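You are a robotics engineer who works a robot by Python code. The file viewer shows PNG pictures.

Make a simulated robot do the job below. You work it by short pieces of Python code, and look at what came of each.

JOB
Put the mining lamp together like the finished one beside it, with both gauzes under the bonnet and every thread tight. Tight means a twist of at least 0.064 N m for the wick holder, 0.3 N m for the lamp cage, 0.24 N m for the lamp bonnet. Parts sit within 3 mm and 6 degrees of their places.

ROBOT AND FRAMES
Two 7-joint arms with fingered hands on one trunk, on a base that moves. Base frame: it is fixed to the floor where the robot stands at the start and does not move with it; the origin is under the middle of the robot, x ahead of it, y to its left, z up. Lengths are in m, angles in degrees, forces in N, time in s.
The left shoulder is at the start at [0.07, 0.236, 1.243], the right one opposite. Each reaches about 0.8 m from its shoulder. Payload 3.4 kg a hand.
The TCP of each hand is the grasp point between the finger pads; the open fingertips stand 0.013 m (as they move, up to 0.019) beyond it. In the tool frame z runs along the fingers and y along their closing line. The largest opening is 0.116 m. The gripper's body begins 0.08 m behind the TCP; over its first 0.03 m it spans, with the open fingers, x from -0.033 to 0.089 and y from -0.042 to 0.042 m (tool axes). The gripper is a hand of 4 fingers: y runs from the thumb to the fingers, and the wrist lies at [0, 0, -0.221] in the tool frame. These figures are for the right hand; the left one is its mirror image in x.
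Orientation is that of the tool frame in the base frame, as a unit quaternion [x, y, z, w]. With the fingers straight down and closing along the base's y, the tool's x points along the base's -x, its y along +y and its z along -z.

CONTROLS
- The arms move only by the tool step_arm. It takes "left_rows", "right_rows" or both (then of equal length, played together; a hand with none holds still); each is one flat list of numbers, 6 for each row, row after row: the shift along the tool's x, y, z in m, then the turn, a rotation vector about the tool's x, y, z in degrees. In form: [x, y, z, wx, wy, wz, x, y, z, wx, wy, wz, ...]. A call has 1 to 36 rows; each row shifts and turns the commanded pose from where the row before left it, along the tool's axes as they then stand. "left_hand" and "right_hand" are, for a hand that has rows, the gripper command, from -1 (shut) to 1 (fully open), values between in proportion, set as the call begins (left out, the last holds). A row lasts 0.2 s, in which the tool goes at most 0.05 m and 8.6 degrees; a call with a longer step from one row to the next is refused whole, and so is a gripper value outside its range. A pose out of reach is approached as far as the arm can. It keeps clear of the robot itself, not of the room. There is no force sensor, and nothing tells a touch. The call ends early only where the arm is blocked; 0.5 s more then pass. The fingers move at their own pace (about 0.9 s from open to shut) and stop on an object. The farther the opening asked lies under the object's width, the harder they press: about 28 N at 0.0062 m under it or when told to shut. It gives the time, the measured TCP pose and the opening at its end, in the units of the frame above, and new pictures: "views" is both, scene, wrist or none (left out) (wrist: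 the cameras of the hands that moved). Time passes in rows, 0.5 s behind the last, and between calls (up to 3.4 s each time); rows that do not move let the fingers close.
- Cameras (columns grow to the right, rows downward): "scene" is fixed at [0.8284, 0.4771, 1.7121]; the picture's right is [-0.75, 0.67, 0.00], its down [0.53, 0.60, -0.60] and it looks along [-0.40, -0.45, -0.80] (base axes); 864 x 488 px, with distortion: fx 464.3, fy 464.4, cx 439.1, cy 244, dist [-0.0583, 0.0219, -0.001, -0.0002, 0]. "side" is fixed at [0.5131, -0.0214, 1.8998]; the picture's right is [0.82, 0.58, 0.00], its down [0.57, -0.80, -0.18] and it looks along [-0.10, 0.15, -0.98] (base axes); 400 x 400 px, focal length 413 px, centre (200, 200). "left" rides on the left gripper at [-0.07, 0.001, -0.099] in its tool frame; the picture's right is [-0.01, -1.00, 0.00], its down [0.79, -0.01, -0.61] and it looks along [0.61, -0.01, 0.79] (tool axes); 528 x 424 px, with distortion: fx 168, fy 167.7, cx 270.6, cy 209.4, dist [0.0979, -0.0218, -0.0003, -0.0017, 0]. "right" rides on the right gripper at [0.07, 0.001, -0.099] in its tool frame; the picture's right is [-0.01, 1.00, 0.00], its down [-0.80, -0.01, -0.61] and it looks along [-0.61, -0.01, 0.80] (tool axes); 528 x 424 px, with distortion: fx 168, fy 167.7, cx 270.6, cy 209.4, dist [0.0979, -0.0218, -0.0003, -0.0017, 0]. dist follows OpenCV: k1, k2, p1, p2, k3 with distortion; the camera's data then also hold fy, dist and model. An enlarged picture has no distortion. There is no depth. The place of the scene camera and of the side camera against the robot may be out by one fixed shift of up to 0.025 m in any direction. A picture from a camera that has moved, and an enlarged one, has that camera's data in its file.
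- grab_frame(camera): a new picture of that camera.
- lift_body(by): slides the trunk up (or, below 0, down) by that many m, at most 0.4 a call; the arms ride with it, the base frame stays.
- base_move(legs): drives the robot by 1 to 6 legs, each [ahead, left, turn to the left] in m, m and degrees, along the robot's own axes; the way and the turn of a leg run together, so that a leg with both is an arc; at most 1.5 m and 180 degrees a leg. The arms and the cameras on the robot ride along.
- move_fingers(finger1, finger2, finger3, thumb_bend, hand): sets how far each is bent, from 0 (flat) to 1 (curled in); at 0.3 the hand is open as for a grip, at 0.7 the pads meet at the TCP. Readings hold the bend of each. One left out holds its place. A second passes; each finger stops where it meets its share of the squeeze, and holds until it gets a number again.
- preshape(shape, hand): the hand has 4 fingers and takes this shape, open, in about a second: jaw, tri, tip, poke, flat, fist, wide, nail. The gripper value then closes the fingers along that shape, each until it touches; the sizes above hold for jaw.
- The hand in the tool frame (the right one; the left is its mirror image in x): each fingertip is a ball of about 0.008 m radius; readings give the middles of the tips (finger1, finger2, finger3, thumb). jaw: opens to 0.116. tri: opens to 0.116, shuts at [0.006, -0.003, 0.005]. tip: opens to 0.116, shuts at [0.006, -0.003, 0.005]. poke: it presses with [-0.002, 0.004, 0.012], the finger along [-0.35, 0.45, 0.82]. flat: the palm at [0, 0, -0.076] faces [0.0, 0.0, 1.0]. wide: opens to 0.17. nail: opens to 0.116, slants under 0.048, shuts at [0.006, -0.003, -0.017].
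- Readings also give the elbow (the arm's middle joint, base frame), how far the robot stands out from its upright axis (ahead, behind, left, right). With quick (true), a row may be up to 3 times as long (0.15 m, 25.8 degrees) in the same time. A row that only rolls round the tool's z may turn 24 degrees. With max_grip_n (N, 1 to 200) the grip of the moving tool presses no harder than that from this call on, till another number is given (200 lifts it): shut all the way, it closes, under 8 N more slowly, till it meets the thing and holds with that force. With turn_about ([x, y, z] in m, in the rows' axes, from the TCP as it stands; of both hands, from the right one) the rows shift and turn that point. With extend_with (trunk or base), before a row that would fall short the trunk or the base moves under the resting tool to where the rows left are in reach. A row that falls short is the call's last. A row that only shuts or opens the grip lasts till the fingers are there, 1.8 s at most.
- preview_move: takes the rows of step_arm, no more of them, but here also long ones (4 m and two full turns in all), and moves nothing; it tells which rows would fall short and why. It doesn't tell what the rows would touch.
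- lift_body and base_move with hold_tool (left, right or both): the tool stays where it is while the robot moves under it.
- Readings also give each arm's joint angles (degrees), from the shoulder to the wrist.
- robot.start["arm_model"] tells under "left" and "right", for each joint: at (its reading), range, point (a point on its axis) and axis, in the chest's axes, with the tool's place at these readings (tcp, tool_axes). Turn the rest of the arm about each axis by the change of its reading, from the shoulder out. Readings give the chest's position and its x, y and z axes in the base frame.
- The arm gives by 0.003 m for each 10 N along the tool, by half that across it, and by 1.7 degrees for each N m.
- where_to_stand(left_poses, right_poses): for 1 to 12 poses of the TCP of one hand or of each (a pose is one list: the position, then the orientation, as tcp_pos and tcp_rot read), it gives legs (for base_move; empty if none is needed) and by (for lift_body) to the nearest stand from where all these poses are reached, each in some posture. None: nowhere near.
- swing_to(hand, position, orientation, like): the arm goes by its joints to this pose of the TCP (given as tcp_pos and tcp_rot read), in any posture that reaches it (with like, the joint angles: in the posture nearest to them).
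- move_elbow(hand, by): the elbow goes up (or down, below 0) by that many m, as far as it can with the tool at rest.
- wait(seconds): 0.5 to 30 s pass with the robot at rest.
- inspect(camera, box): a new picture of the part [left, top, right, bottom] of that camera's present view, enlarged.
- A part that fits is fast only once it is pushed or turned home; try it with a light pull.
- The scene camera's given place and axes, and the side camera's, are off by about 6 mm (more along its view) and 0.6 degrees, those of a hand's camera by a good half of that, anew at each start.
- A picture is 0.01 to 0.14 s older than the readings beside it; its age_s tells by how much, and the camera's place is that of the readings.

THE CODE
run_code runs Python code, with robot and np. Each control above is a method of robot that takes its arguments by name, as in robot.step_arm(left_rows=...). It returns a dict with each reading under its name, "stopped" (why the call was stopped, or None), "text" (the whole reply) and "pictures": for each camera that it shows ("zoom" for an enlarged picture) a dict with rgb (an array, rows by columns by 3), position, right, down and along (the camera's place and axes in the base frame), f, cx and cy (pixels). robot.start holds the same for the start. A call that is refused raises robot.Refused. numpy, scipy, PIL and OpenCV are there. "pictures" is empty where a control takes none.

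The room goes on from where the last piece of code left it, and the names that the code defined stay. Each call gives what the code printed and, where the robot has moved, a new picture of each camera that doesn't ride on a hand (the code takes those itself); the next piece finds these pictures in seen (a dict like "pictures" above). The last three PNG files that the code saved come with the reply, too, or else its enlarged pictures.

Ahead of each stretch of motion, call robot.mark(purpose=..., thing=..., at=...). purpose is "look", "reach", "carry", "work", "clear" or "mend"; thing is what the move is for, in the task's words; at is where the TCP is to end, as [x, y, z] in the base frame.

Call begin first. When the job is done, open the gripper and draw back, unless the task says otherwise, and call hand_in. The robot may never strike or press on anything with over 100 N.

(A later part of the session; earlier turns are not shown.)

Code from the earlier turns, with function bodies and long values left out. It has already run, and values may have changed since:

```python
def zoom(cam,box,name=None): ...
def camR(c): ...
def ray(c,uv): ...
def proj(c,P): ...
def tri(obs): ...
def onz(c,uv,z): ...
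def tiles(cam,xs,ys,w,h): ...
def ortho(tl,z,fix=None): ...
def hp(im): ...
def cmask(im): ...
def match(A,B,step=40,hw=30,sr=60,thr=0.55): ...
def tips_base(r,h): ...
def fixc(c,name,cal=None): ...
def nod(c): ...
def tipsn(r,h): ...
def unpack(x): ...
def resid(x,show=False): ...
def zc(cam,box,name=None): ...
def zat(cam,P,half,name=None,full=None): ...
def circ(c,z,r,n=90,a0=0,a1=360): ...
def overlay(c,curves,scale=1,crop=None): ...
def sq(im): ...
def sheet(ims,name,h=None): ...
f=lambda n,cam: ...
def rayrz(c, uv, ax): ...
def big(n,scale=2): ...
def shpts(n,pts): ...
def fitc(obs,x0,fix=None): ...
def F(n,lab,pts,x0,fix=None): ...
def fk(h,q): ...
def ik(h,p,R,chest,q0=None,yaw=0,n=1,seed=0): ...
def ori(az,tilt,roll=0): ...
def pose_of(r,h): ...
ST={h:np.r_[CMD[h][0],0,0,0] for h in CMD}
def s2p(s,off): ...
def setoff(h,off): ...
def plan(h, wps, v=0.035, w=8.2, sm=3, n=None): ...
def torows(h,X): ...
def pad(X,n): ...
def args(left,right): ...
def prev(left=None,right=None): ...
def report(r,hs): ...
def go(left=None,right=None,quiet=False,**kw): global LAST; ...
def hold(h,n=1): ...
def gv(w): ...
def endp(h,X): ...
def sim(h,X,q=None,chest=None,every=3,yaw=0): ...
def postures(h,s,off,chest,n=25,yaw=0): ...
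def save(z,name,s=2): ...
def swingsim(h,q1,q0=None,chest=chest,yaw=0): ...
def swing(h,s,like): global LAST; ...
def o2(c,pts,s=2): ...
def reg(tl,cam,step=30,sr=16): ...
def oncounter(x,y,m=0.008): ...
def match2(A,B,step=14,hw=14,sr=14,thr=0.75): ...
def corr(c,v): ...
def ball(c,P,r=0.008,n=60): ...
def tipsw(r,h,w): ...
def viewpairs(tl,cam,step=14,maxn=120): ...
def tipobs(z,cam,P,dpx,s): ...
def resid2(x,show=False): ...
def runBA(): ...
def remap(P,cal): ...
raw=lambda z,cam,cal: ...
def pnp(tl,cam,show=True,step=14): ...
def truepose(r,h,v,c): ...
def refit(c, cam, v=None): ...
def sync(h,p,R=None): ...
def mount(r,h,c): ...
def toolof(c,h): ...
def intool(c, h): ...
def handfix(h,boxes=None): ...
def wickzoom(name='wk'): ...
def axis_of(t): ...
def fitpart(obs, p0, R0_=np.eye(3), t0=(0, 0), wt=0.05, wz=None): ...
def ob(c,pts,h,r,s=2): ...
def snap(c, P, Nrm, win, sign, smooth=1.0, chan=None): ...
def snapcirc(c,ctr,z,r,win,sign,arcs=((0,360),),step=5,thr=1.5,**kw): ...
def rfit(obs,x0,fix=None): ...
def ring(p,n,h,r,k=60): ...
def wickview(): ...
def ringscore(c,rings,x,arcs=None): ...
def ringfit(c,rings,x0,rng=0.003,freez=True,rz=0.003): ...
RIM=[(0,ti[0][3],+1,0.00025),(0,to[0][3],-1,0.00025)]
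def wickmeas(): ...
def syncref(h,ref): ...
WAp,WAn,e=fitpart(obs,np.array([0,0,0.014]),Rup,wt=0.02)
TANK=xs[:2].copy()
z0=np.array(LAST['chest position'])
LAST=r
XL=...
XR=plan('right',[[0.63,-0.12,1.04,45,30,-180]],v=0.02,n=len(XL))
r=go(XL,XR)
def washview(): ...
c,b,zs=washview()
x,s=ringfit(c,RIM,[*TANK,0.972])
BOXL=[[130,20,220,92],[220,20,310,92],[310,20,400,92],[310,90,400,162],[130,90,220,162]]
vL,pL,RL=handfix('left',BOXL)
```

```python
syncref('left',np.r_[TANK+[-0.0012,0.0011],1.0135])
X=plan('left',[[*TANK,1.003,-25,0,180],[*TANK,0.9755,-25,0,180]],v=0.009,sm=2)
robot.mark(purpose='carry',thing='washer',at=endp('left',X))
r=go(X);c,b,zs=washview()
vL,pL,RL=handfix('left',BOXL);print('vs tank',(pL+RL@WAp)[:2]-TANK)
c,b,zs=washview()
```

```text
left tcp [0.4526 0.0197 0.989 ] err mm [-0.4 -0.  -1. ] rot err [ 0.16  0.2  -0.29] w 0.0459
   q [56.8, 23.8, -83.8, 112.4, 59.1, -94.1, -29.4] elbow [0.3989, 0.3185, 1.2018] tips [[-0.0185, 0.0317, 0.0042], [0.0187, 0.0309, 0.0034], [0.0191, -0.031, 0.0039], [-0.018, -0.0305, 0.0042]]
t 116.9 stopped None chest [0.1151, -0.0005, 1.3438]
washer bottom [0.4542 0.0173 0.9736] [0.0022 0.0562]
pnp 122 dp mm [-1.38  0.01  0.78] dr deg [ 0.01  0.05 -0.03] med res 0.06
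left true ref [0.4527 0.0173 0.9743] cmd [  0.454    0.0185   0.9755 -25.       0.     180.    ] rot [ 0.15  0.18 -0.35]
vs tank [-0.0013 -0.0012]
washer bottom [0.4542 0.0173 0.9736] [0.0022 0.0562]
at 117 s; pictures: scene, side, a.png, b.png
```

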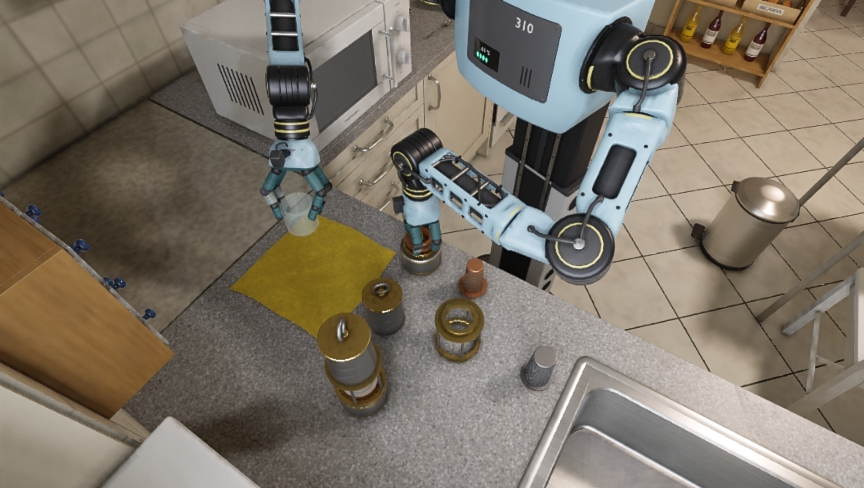

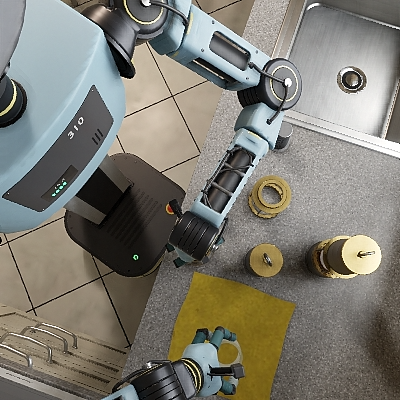

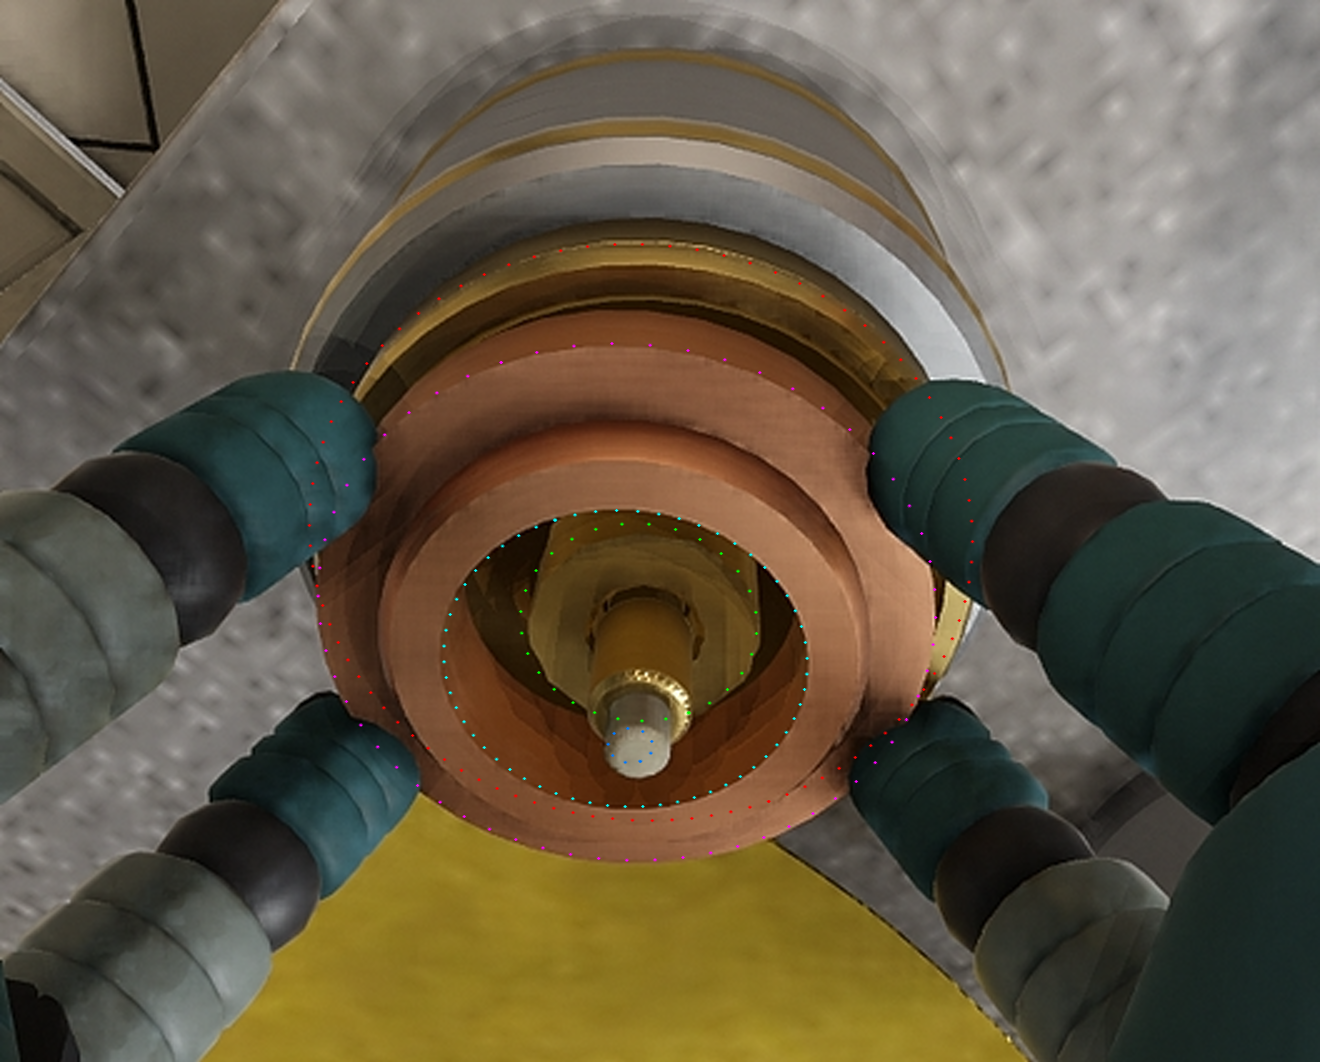

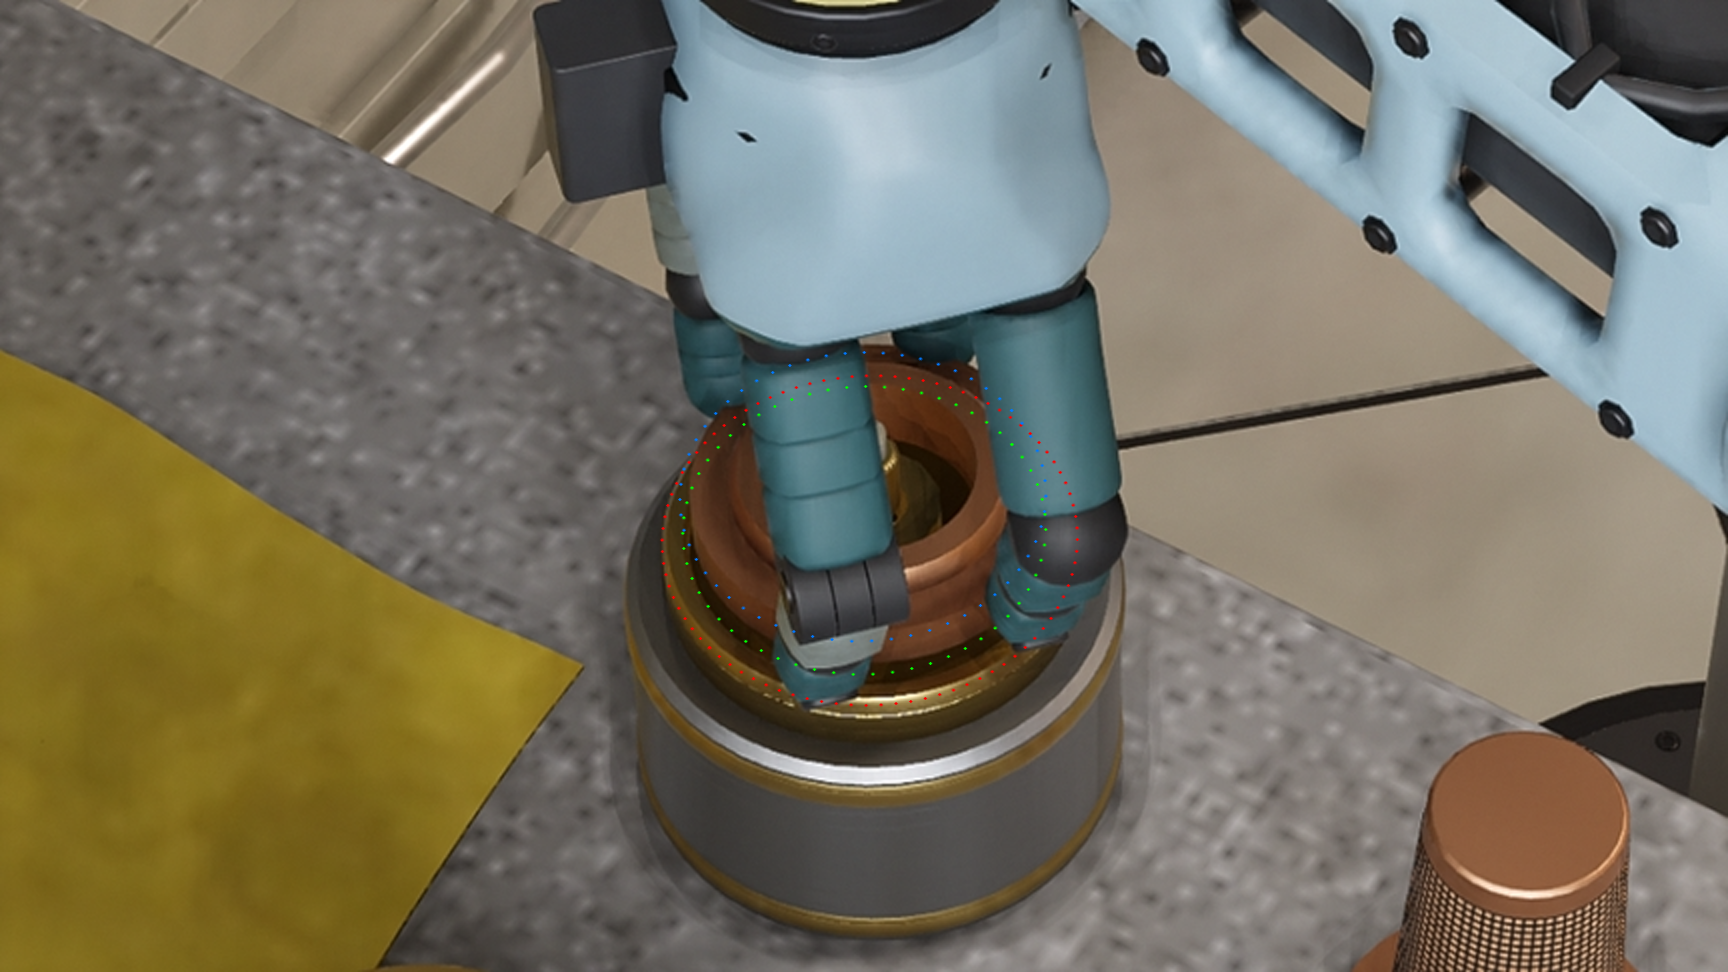

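```python
X=plan('left',[ST['left']+[0.0014,0.0013,-0.0004,0,0,0]],v=0.001,sm=1)
r=go(X)
vL,pL,RL=handfix('left',BOXL);print('vs tank',(pL+RL@WAp)[:2]-TANK)
c,b,zs=washview()
```

```text
left tcp [0.4547 0.0206 0.9882] err mm [ 0.3 -0.4 -1.4] rot err [ 0.07  0.34 -0.29] w 0.0459
   q [56.8, 24.2, -83.7, 112.1, 59.2, -93.9, -30.0] elbow [0.4017, 0.3208, 1.2053] tips [[-0.0185, 0.0317, 0.0042], [0.0187, 0.0309, 0.0034], [0.0191, -0.031, 0.0039], [-0.018, -0.0305, 0.0042]]
t 118.0 stopped None chest [0.1151, -0.0005, 1.3438]
pnp 123 dp mm [-1.66 -0.11  0.41] dr deg [-0.    0.04  0.  ] med res 0.05
left true ref [0.4555 0.0193 0.9738] cmd [  0.4554   0.0198   0.9751 -25.       0.     180.    ] rot [ 0.11  0.17 -0.36]
vs tank [0.0014 0.0008]
washer bottom [0.4572 0.0194 0.9734] [-0.0087  0.0786]
at 118 s; pictures: scene, side, a.png, b.png
```

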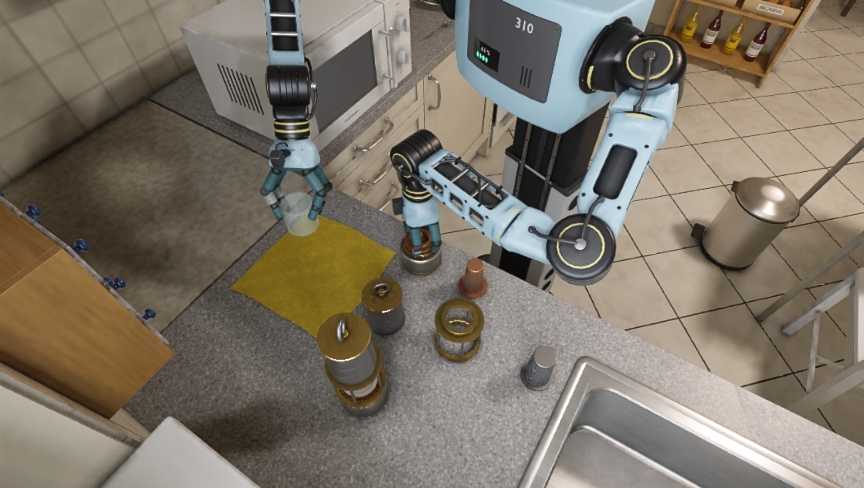

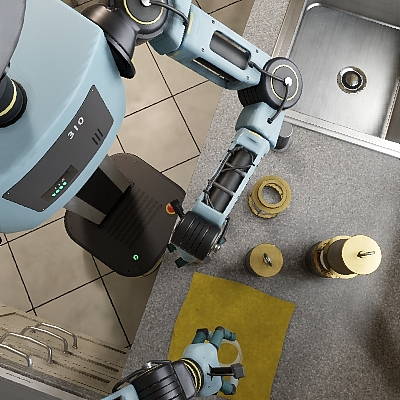

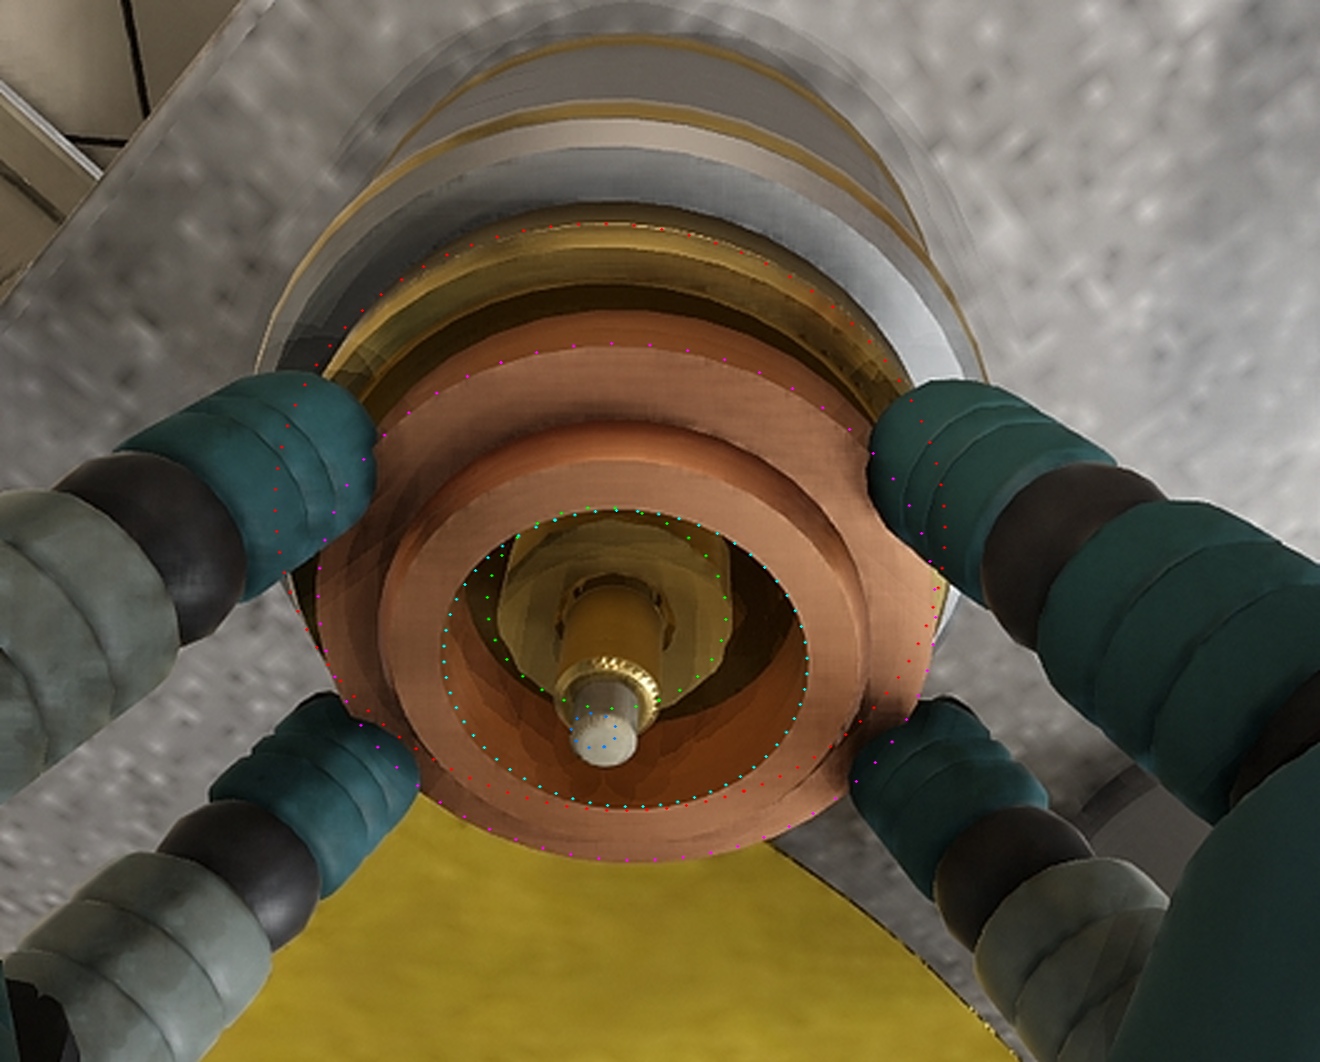

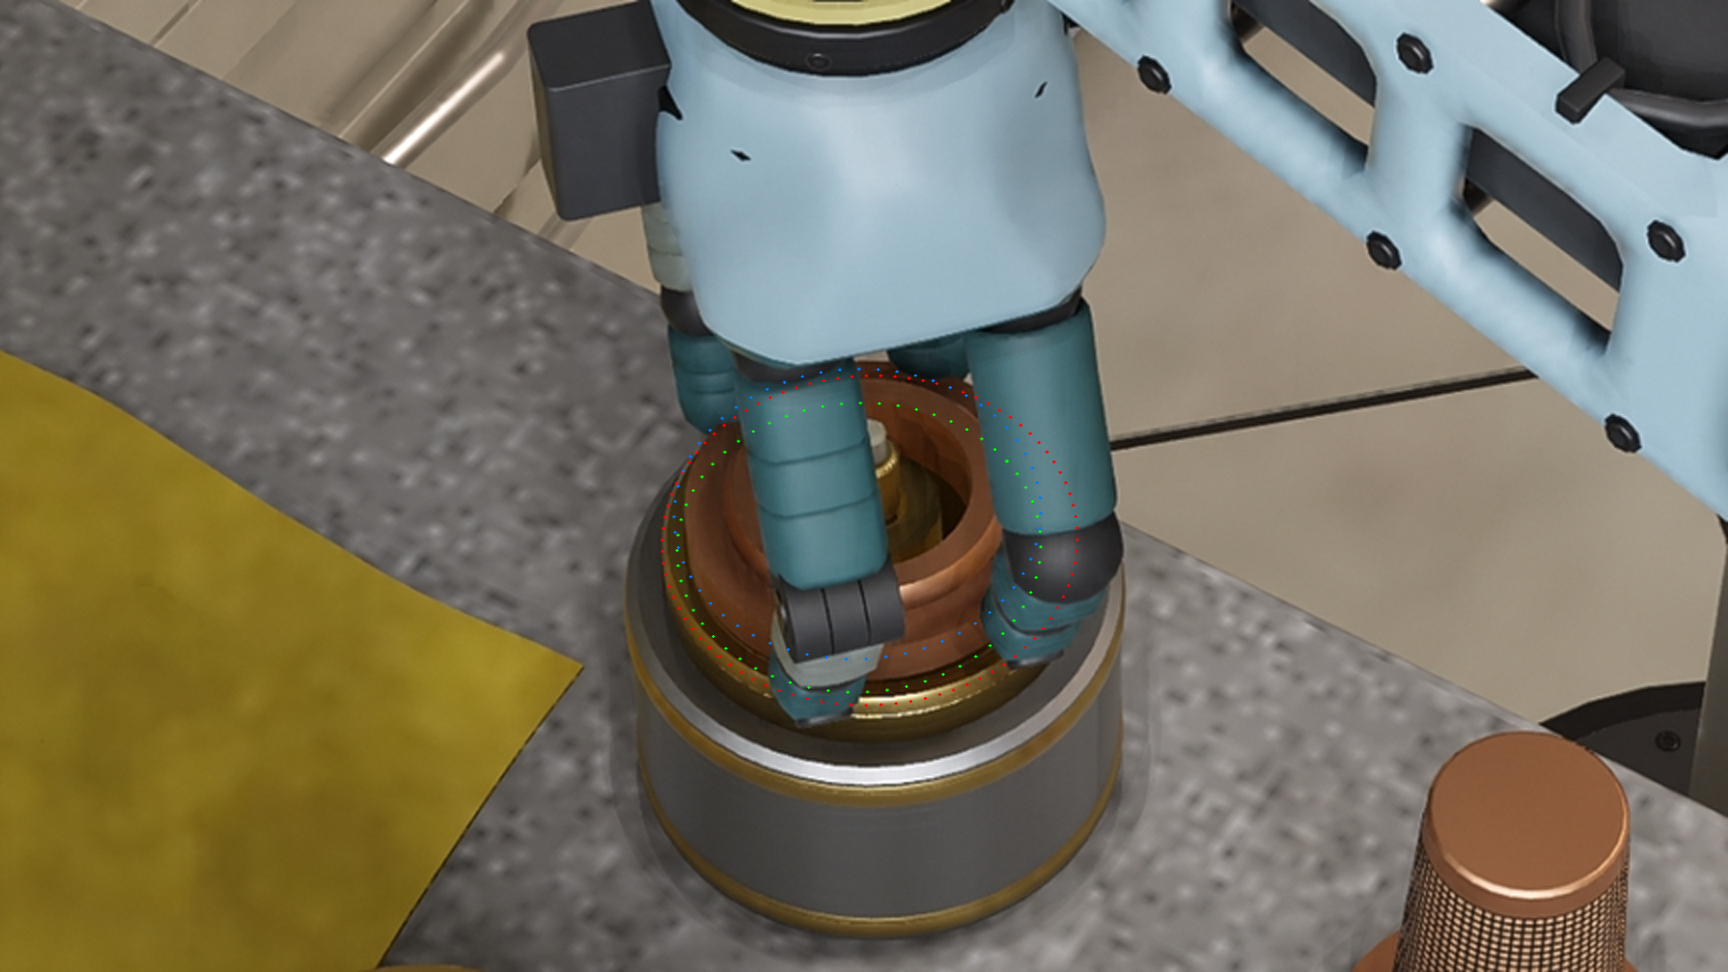

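```python
X=plan('left',[ST['left']+[-0.0001,-0.0001,-0.0042,0,0,0]],v=0.0012,sm=1)
robot.mark(purpose='carry',thing='washer',at=endp('left',X))
r=go(X)
vL,pL,RL=handfix('left',BOXL);print('vs tank',(pL+RL@WAp)[:2]-TANK)
c,b,zs=washview()
```

```text
left tcp [0.4543 0.0198 0.9882] err mm [ 0.  -1.1  2.8] rot err [-0.35  0.55 -0.29] w 0.0459
   q [56.7, 24.2, -83.6, 111.8, 59.3, -93.5, -30.3] elbow [0.403, 0.3196, 1.2037] tips [[-0.0184, 0.0306, 0.0041], [0.0187, 0.0309, 0.0034], [0.0191, -0.031, 0.0039], [-0.018, -0.0305, 0.0042]]
t 119.4 stopped None chest [0.1164, -0.0009, 1.3454]
pnp 126 dp mm [-1.61 -0.4  -0.3 ] dr deg [ 0.    0.07 -0.08] med res 0.05
left true ref [0.4556 0.0188 0.9727] cmd [  0.4553   0.0197   0.9709 -25.       0.     180.    ] rot [-0.18  0.37 -0.4 ]
vs tank [0.0016 0.0003]
washer bottom [0.4574 0.0193 0.9731] [0.1672 0.372 ]
at 119 s; pictures: scene, side, a.png, b.png
```

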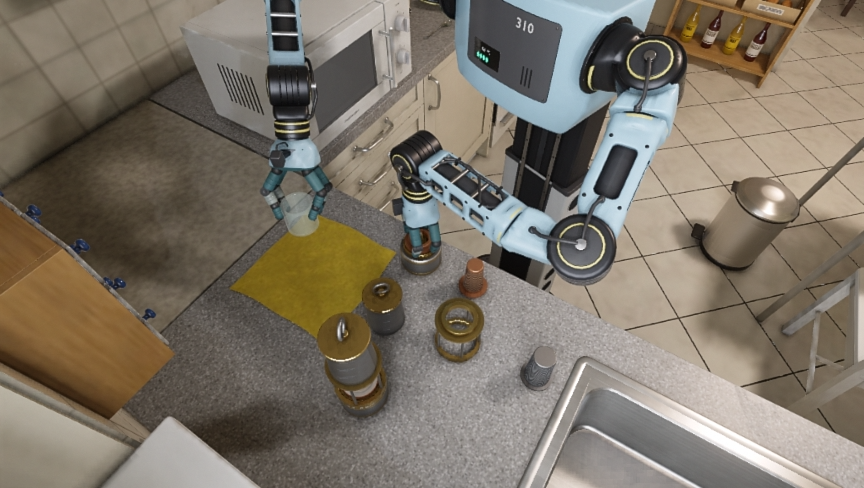

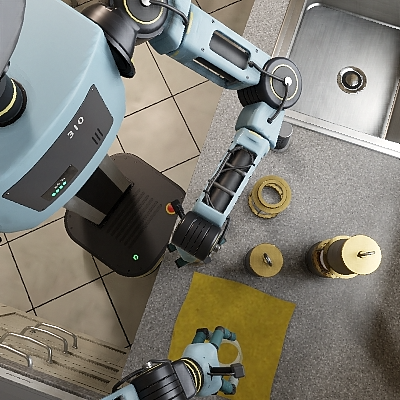

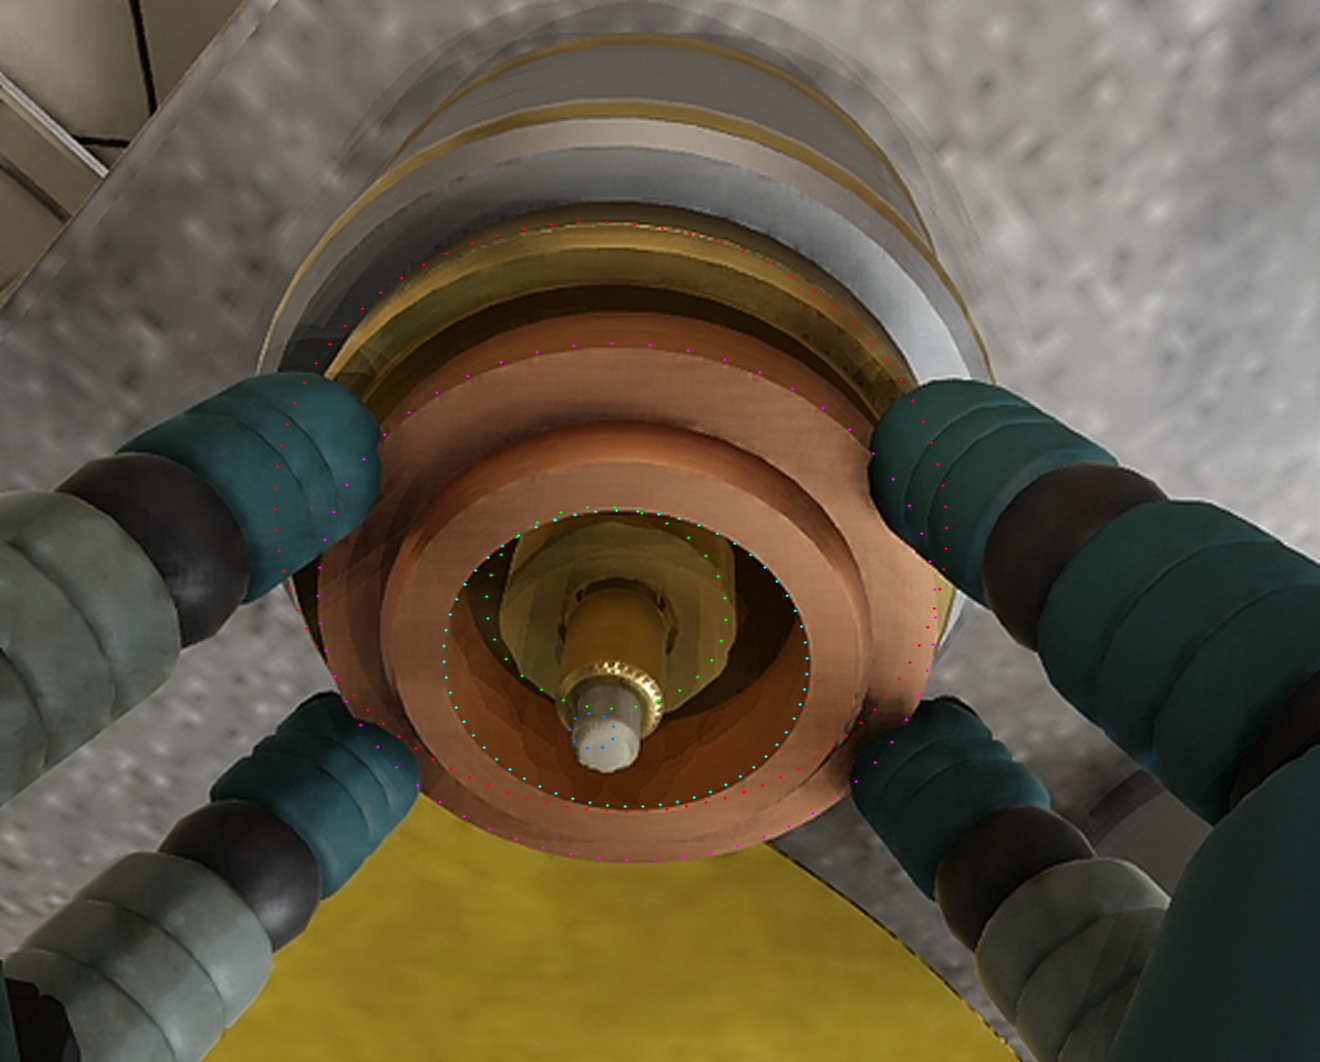

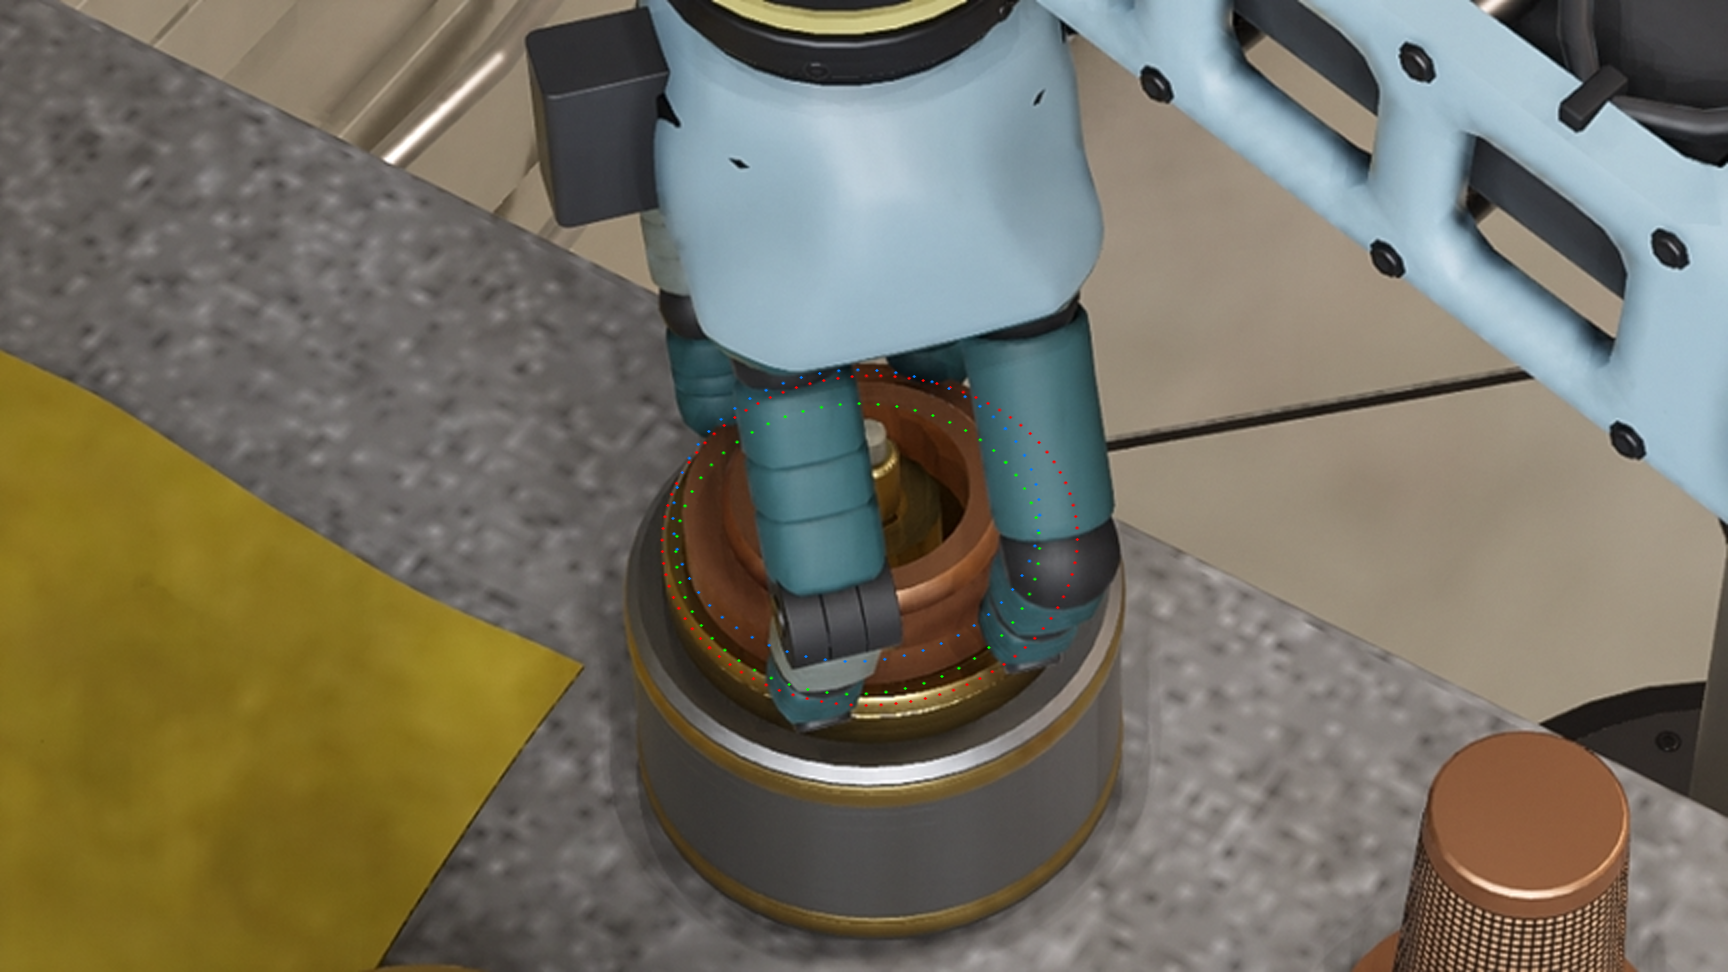

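```python
X=plan('left',[ST['left']+[-0.0016,-0.0005,0.0005,0,0,0]],v=0.0007,sm=1)
r=go(X)
vL,pL,RL=handfix('left',BOXL);print('vs tank',(pL+RL@WAp)[:2]-TANK)
c,b,zs=washview()
```

```text
left tcp [0.4533 0.0205 0.9856] err mm [ 0.6  0.1 -0.3] rot err [-0.26  0.41 -0.18] w 0.0461
   q [56.5, 24.1, -83.7, 112.0, 59.2, -93.5, -30.0] elbow [0.4034, 0.3229, 1.2012] tips [[-0.0184, 0.0306, 0.0041], [0.0187, 0.0309, 0.0034], [0.0191, -0.0317, 0.0048], [-0.018, -0.0305, 0.0042]]
t 120.7 stopped None chest [0.1169, -0.001, 1.3453]
pnp 123 dp mm [0.02 0.18 0.04] dr deg [0.03 0.01 0.02] med res 0.06
left true ref [0.4547 0.0182 0.9725] cmd [  0.4537   0.0192   0.9714 -25.       0.     180.    ] rot [-0.22  0.43 -0.28]
vs tank [ 0.0006 -0.0004]
washer bottom [0.4547 0.0179 0.9725] [0.2928 0.4433]
at 121 s; pictures: scene, side, a.png, b.png
```

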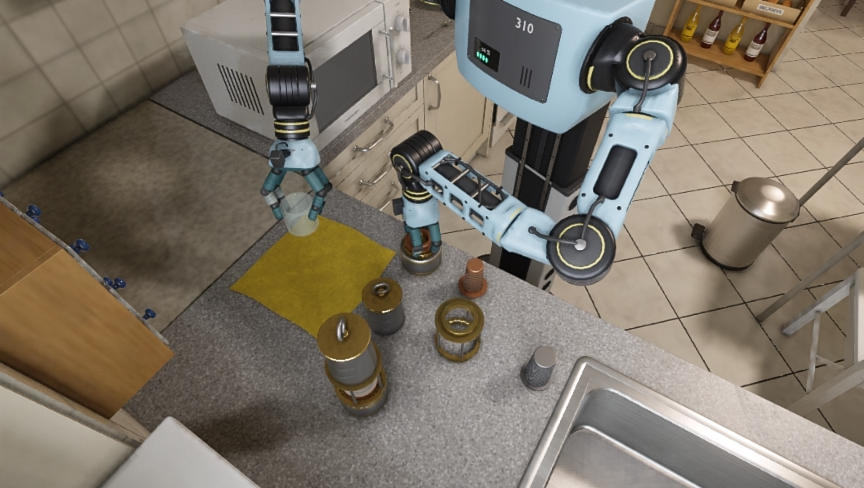

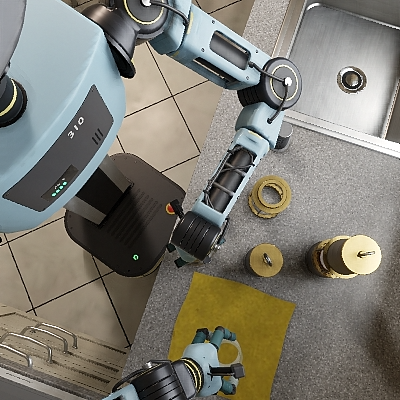

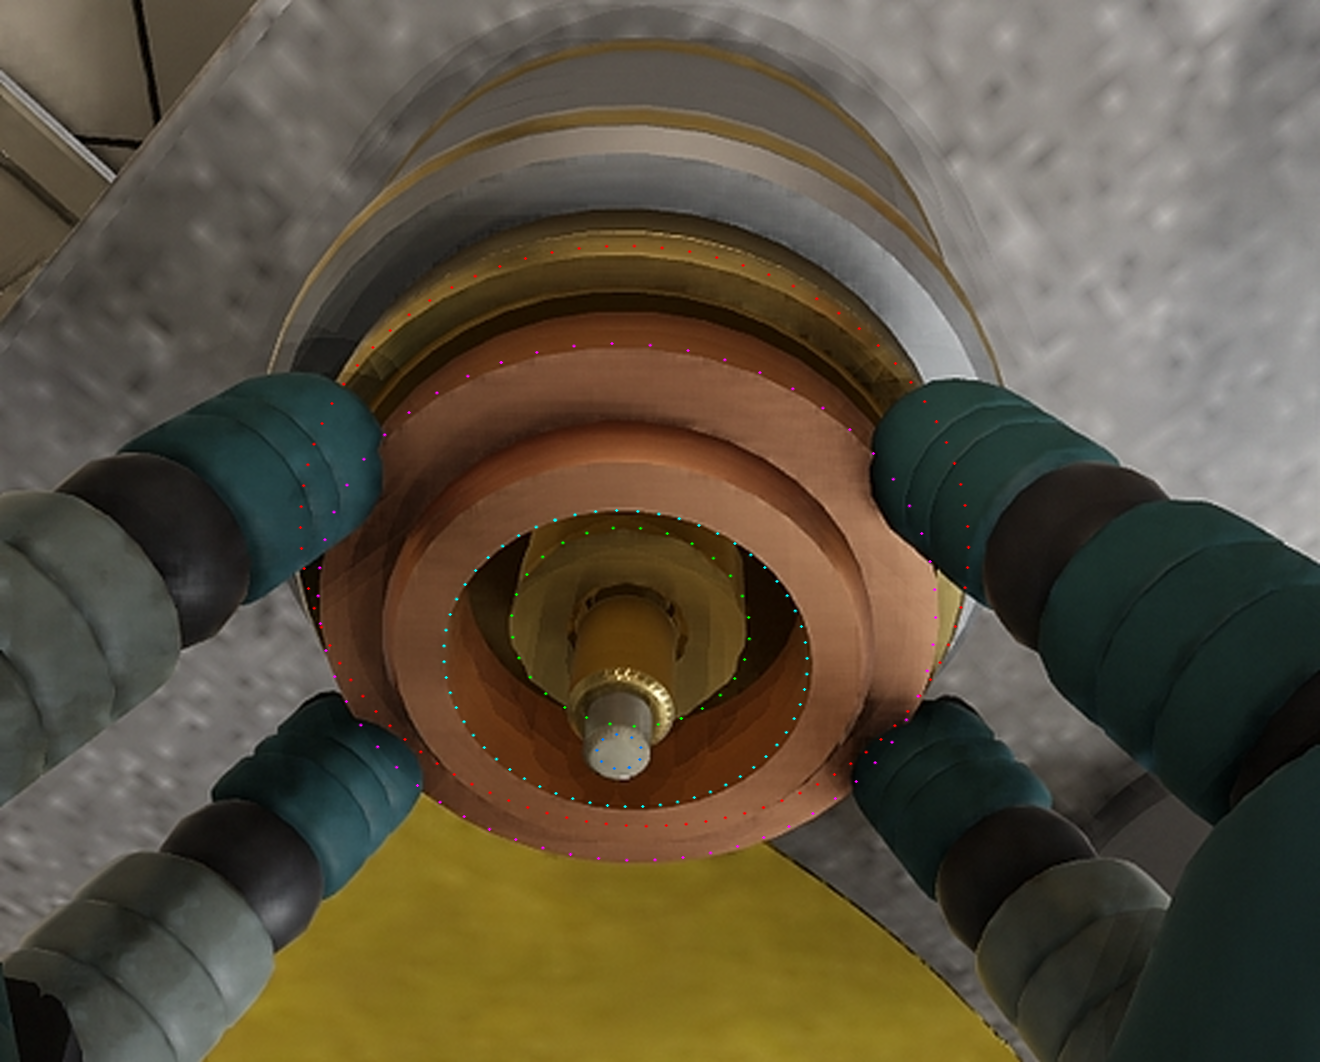

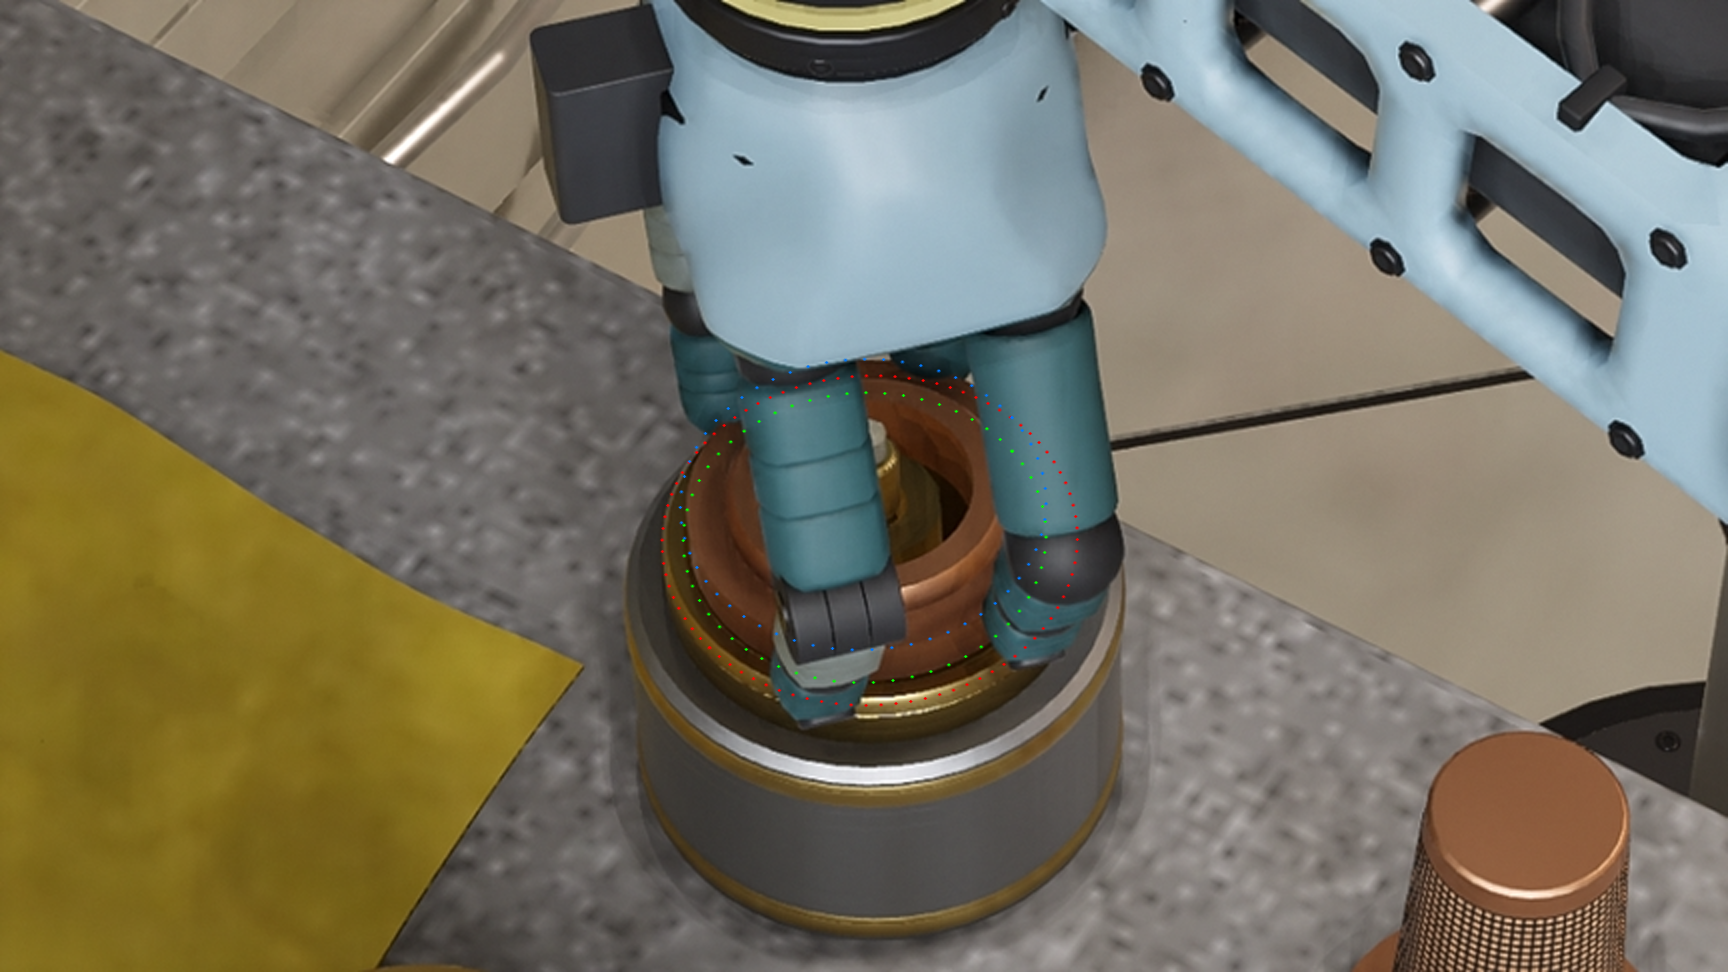

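```python
import inspect as _i
r=washview()
print(r if not isinstance(r,dict) else r.keys())
```

```text
washer bottom [0.4547 0.0179 0.9725] [0.2928 0.4433]
({'position': array([0.3948, 0.0543, 1.0845]), 'right': array([ 0.4175,  0.9086, -0.0091]), 'down': array([ 0.7287, -0.3289,  0.6006]), 'along': array([ 0.5428, -0.2574, -0.7995]), 'f': 486.1, 'cx': 278.8, 'cy': 279.4, 'age_s': 0.038, 'rgb': array([[[159, 147, 127],
        [160, 147, 128],
        [160, 147, 127],
        ...,
        [157, 154, 153],
        [157, 155, 153],
        [154, 152, 148]],

       [[159, 147, 127],
        [162, 148, 129],
        [161, 147, 128],
        ...,
        [158, 156, 155],
        [157, 156, 154],
        [154, 153, 150]],

       [[160, 148, 128],
        [163, 150, 130],
        [163, 149, 130],
        ...,
        [156, 153, 152],
        [157, 155, 153],
        [156, 154, 152]],

       ...,

       [[ 30,  42,  37],
        [ 32,  45,  39],
        [ 33,  45,  40],
        ...,
        [ 28,  45,  42],
        [ 27,  45,  42],
        [ 29,  47,  44]],

       [[ 30,  42,  37],
        [ 29,  41,  36],
        [ 33,  45,  39],
        ...,
        [ 28,  45,  42],
        [ 29,  47,  44],
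        [ 30,  48,  45]],

       [[ 29,  41,  37],
        [ 30,  42,  37],
        [ 33,  44,  39],
        ...,
        [ 29,  45,  43],
        [ 29,  46,  43],
        [ 30,  46,  44]]], shape=(425, 528, 3), dtype=uint8)}, array([0.4547, 0.0179, 0.9725]), {'position': array([0.8159, 0.4731, 1.7297]), 'right': array([-0.7452,  0.6669,  0.0067]), 'down': array([ 0.5285,  0.5966, -0.6039]), 'along': array([-0.4067, -0.4465, -0.797 ]), 'f': 2779.6, 'cx': 546.7, 'cy': 282.1, 'age_s': 0.021, 'rgb': array([[[ 92,  86,  83],
        [ 93,  88,  85],
        [ 95,  90,  87],
        ...,
        [ 61,  60,  62],
        [ 61,  60,  62],
        [ 61,  61,  62]],

       [[ 93,  87,  83],
        [ 93,  88,  84],
        [ 94,  89,  85],
        ...,
        [ 62,  62,  64],
        [ 62,  62,  64],
        [ 60,  59,  62]],

       [[ 94,  88,  84],
        [ 95,  90,  85],
        [ 95,  90,  85],
        ...,
        [ 63,  62,  65],
        [ 61,  60,  63],
        [ 62,  60,  63]],

       ...,

       [[134, 114,  34],
        [133, 115,  34],
        [134, 115,  35],
        ...,
        [148, 143, 138],
        [148, 142, 137],
        [147, 141, 137]],

       [[131, 112,  32],
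        [132, 113,  32],
        [132, 113,  33],
        ...,
        [147, 141, 137],
        [148, 142, 138],
        [148, 142, 138]],

       [[130, 110,  30],
        [129, 110,  30],
        [132, 113,  33],
        ...,
        [148, 142, 137],
        [148, 143, 139],
        [149, 144, 141]]], shape=(486, 864, 3), dtype=uint8), 'cam': 'scene'})
at 121 s; pictures: a.png, b.png
```

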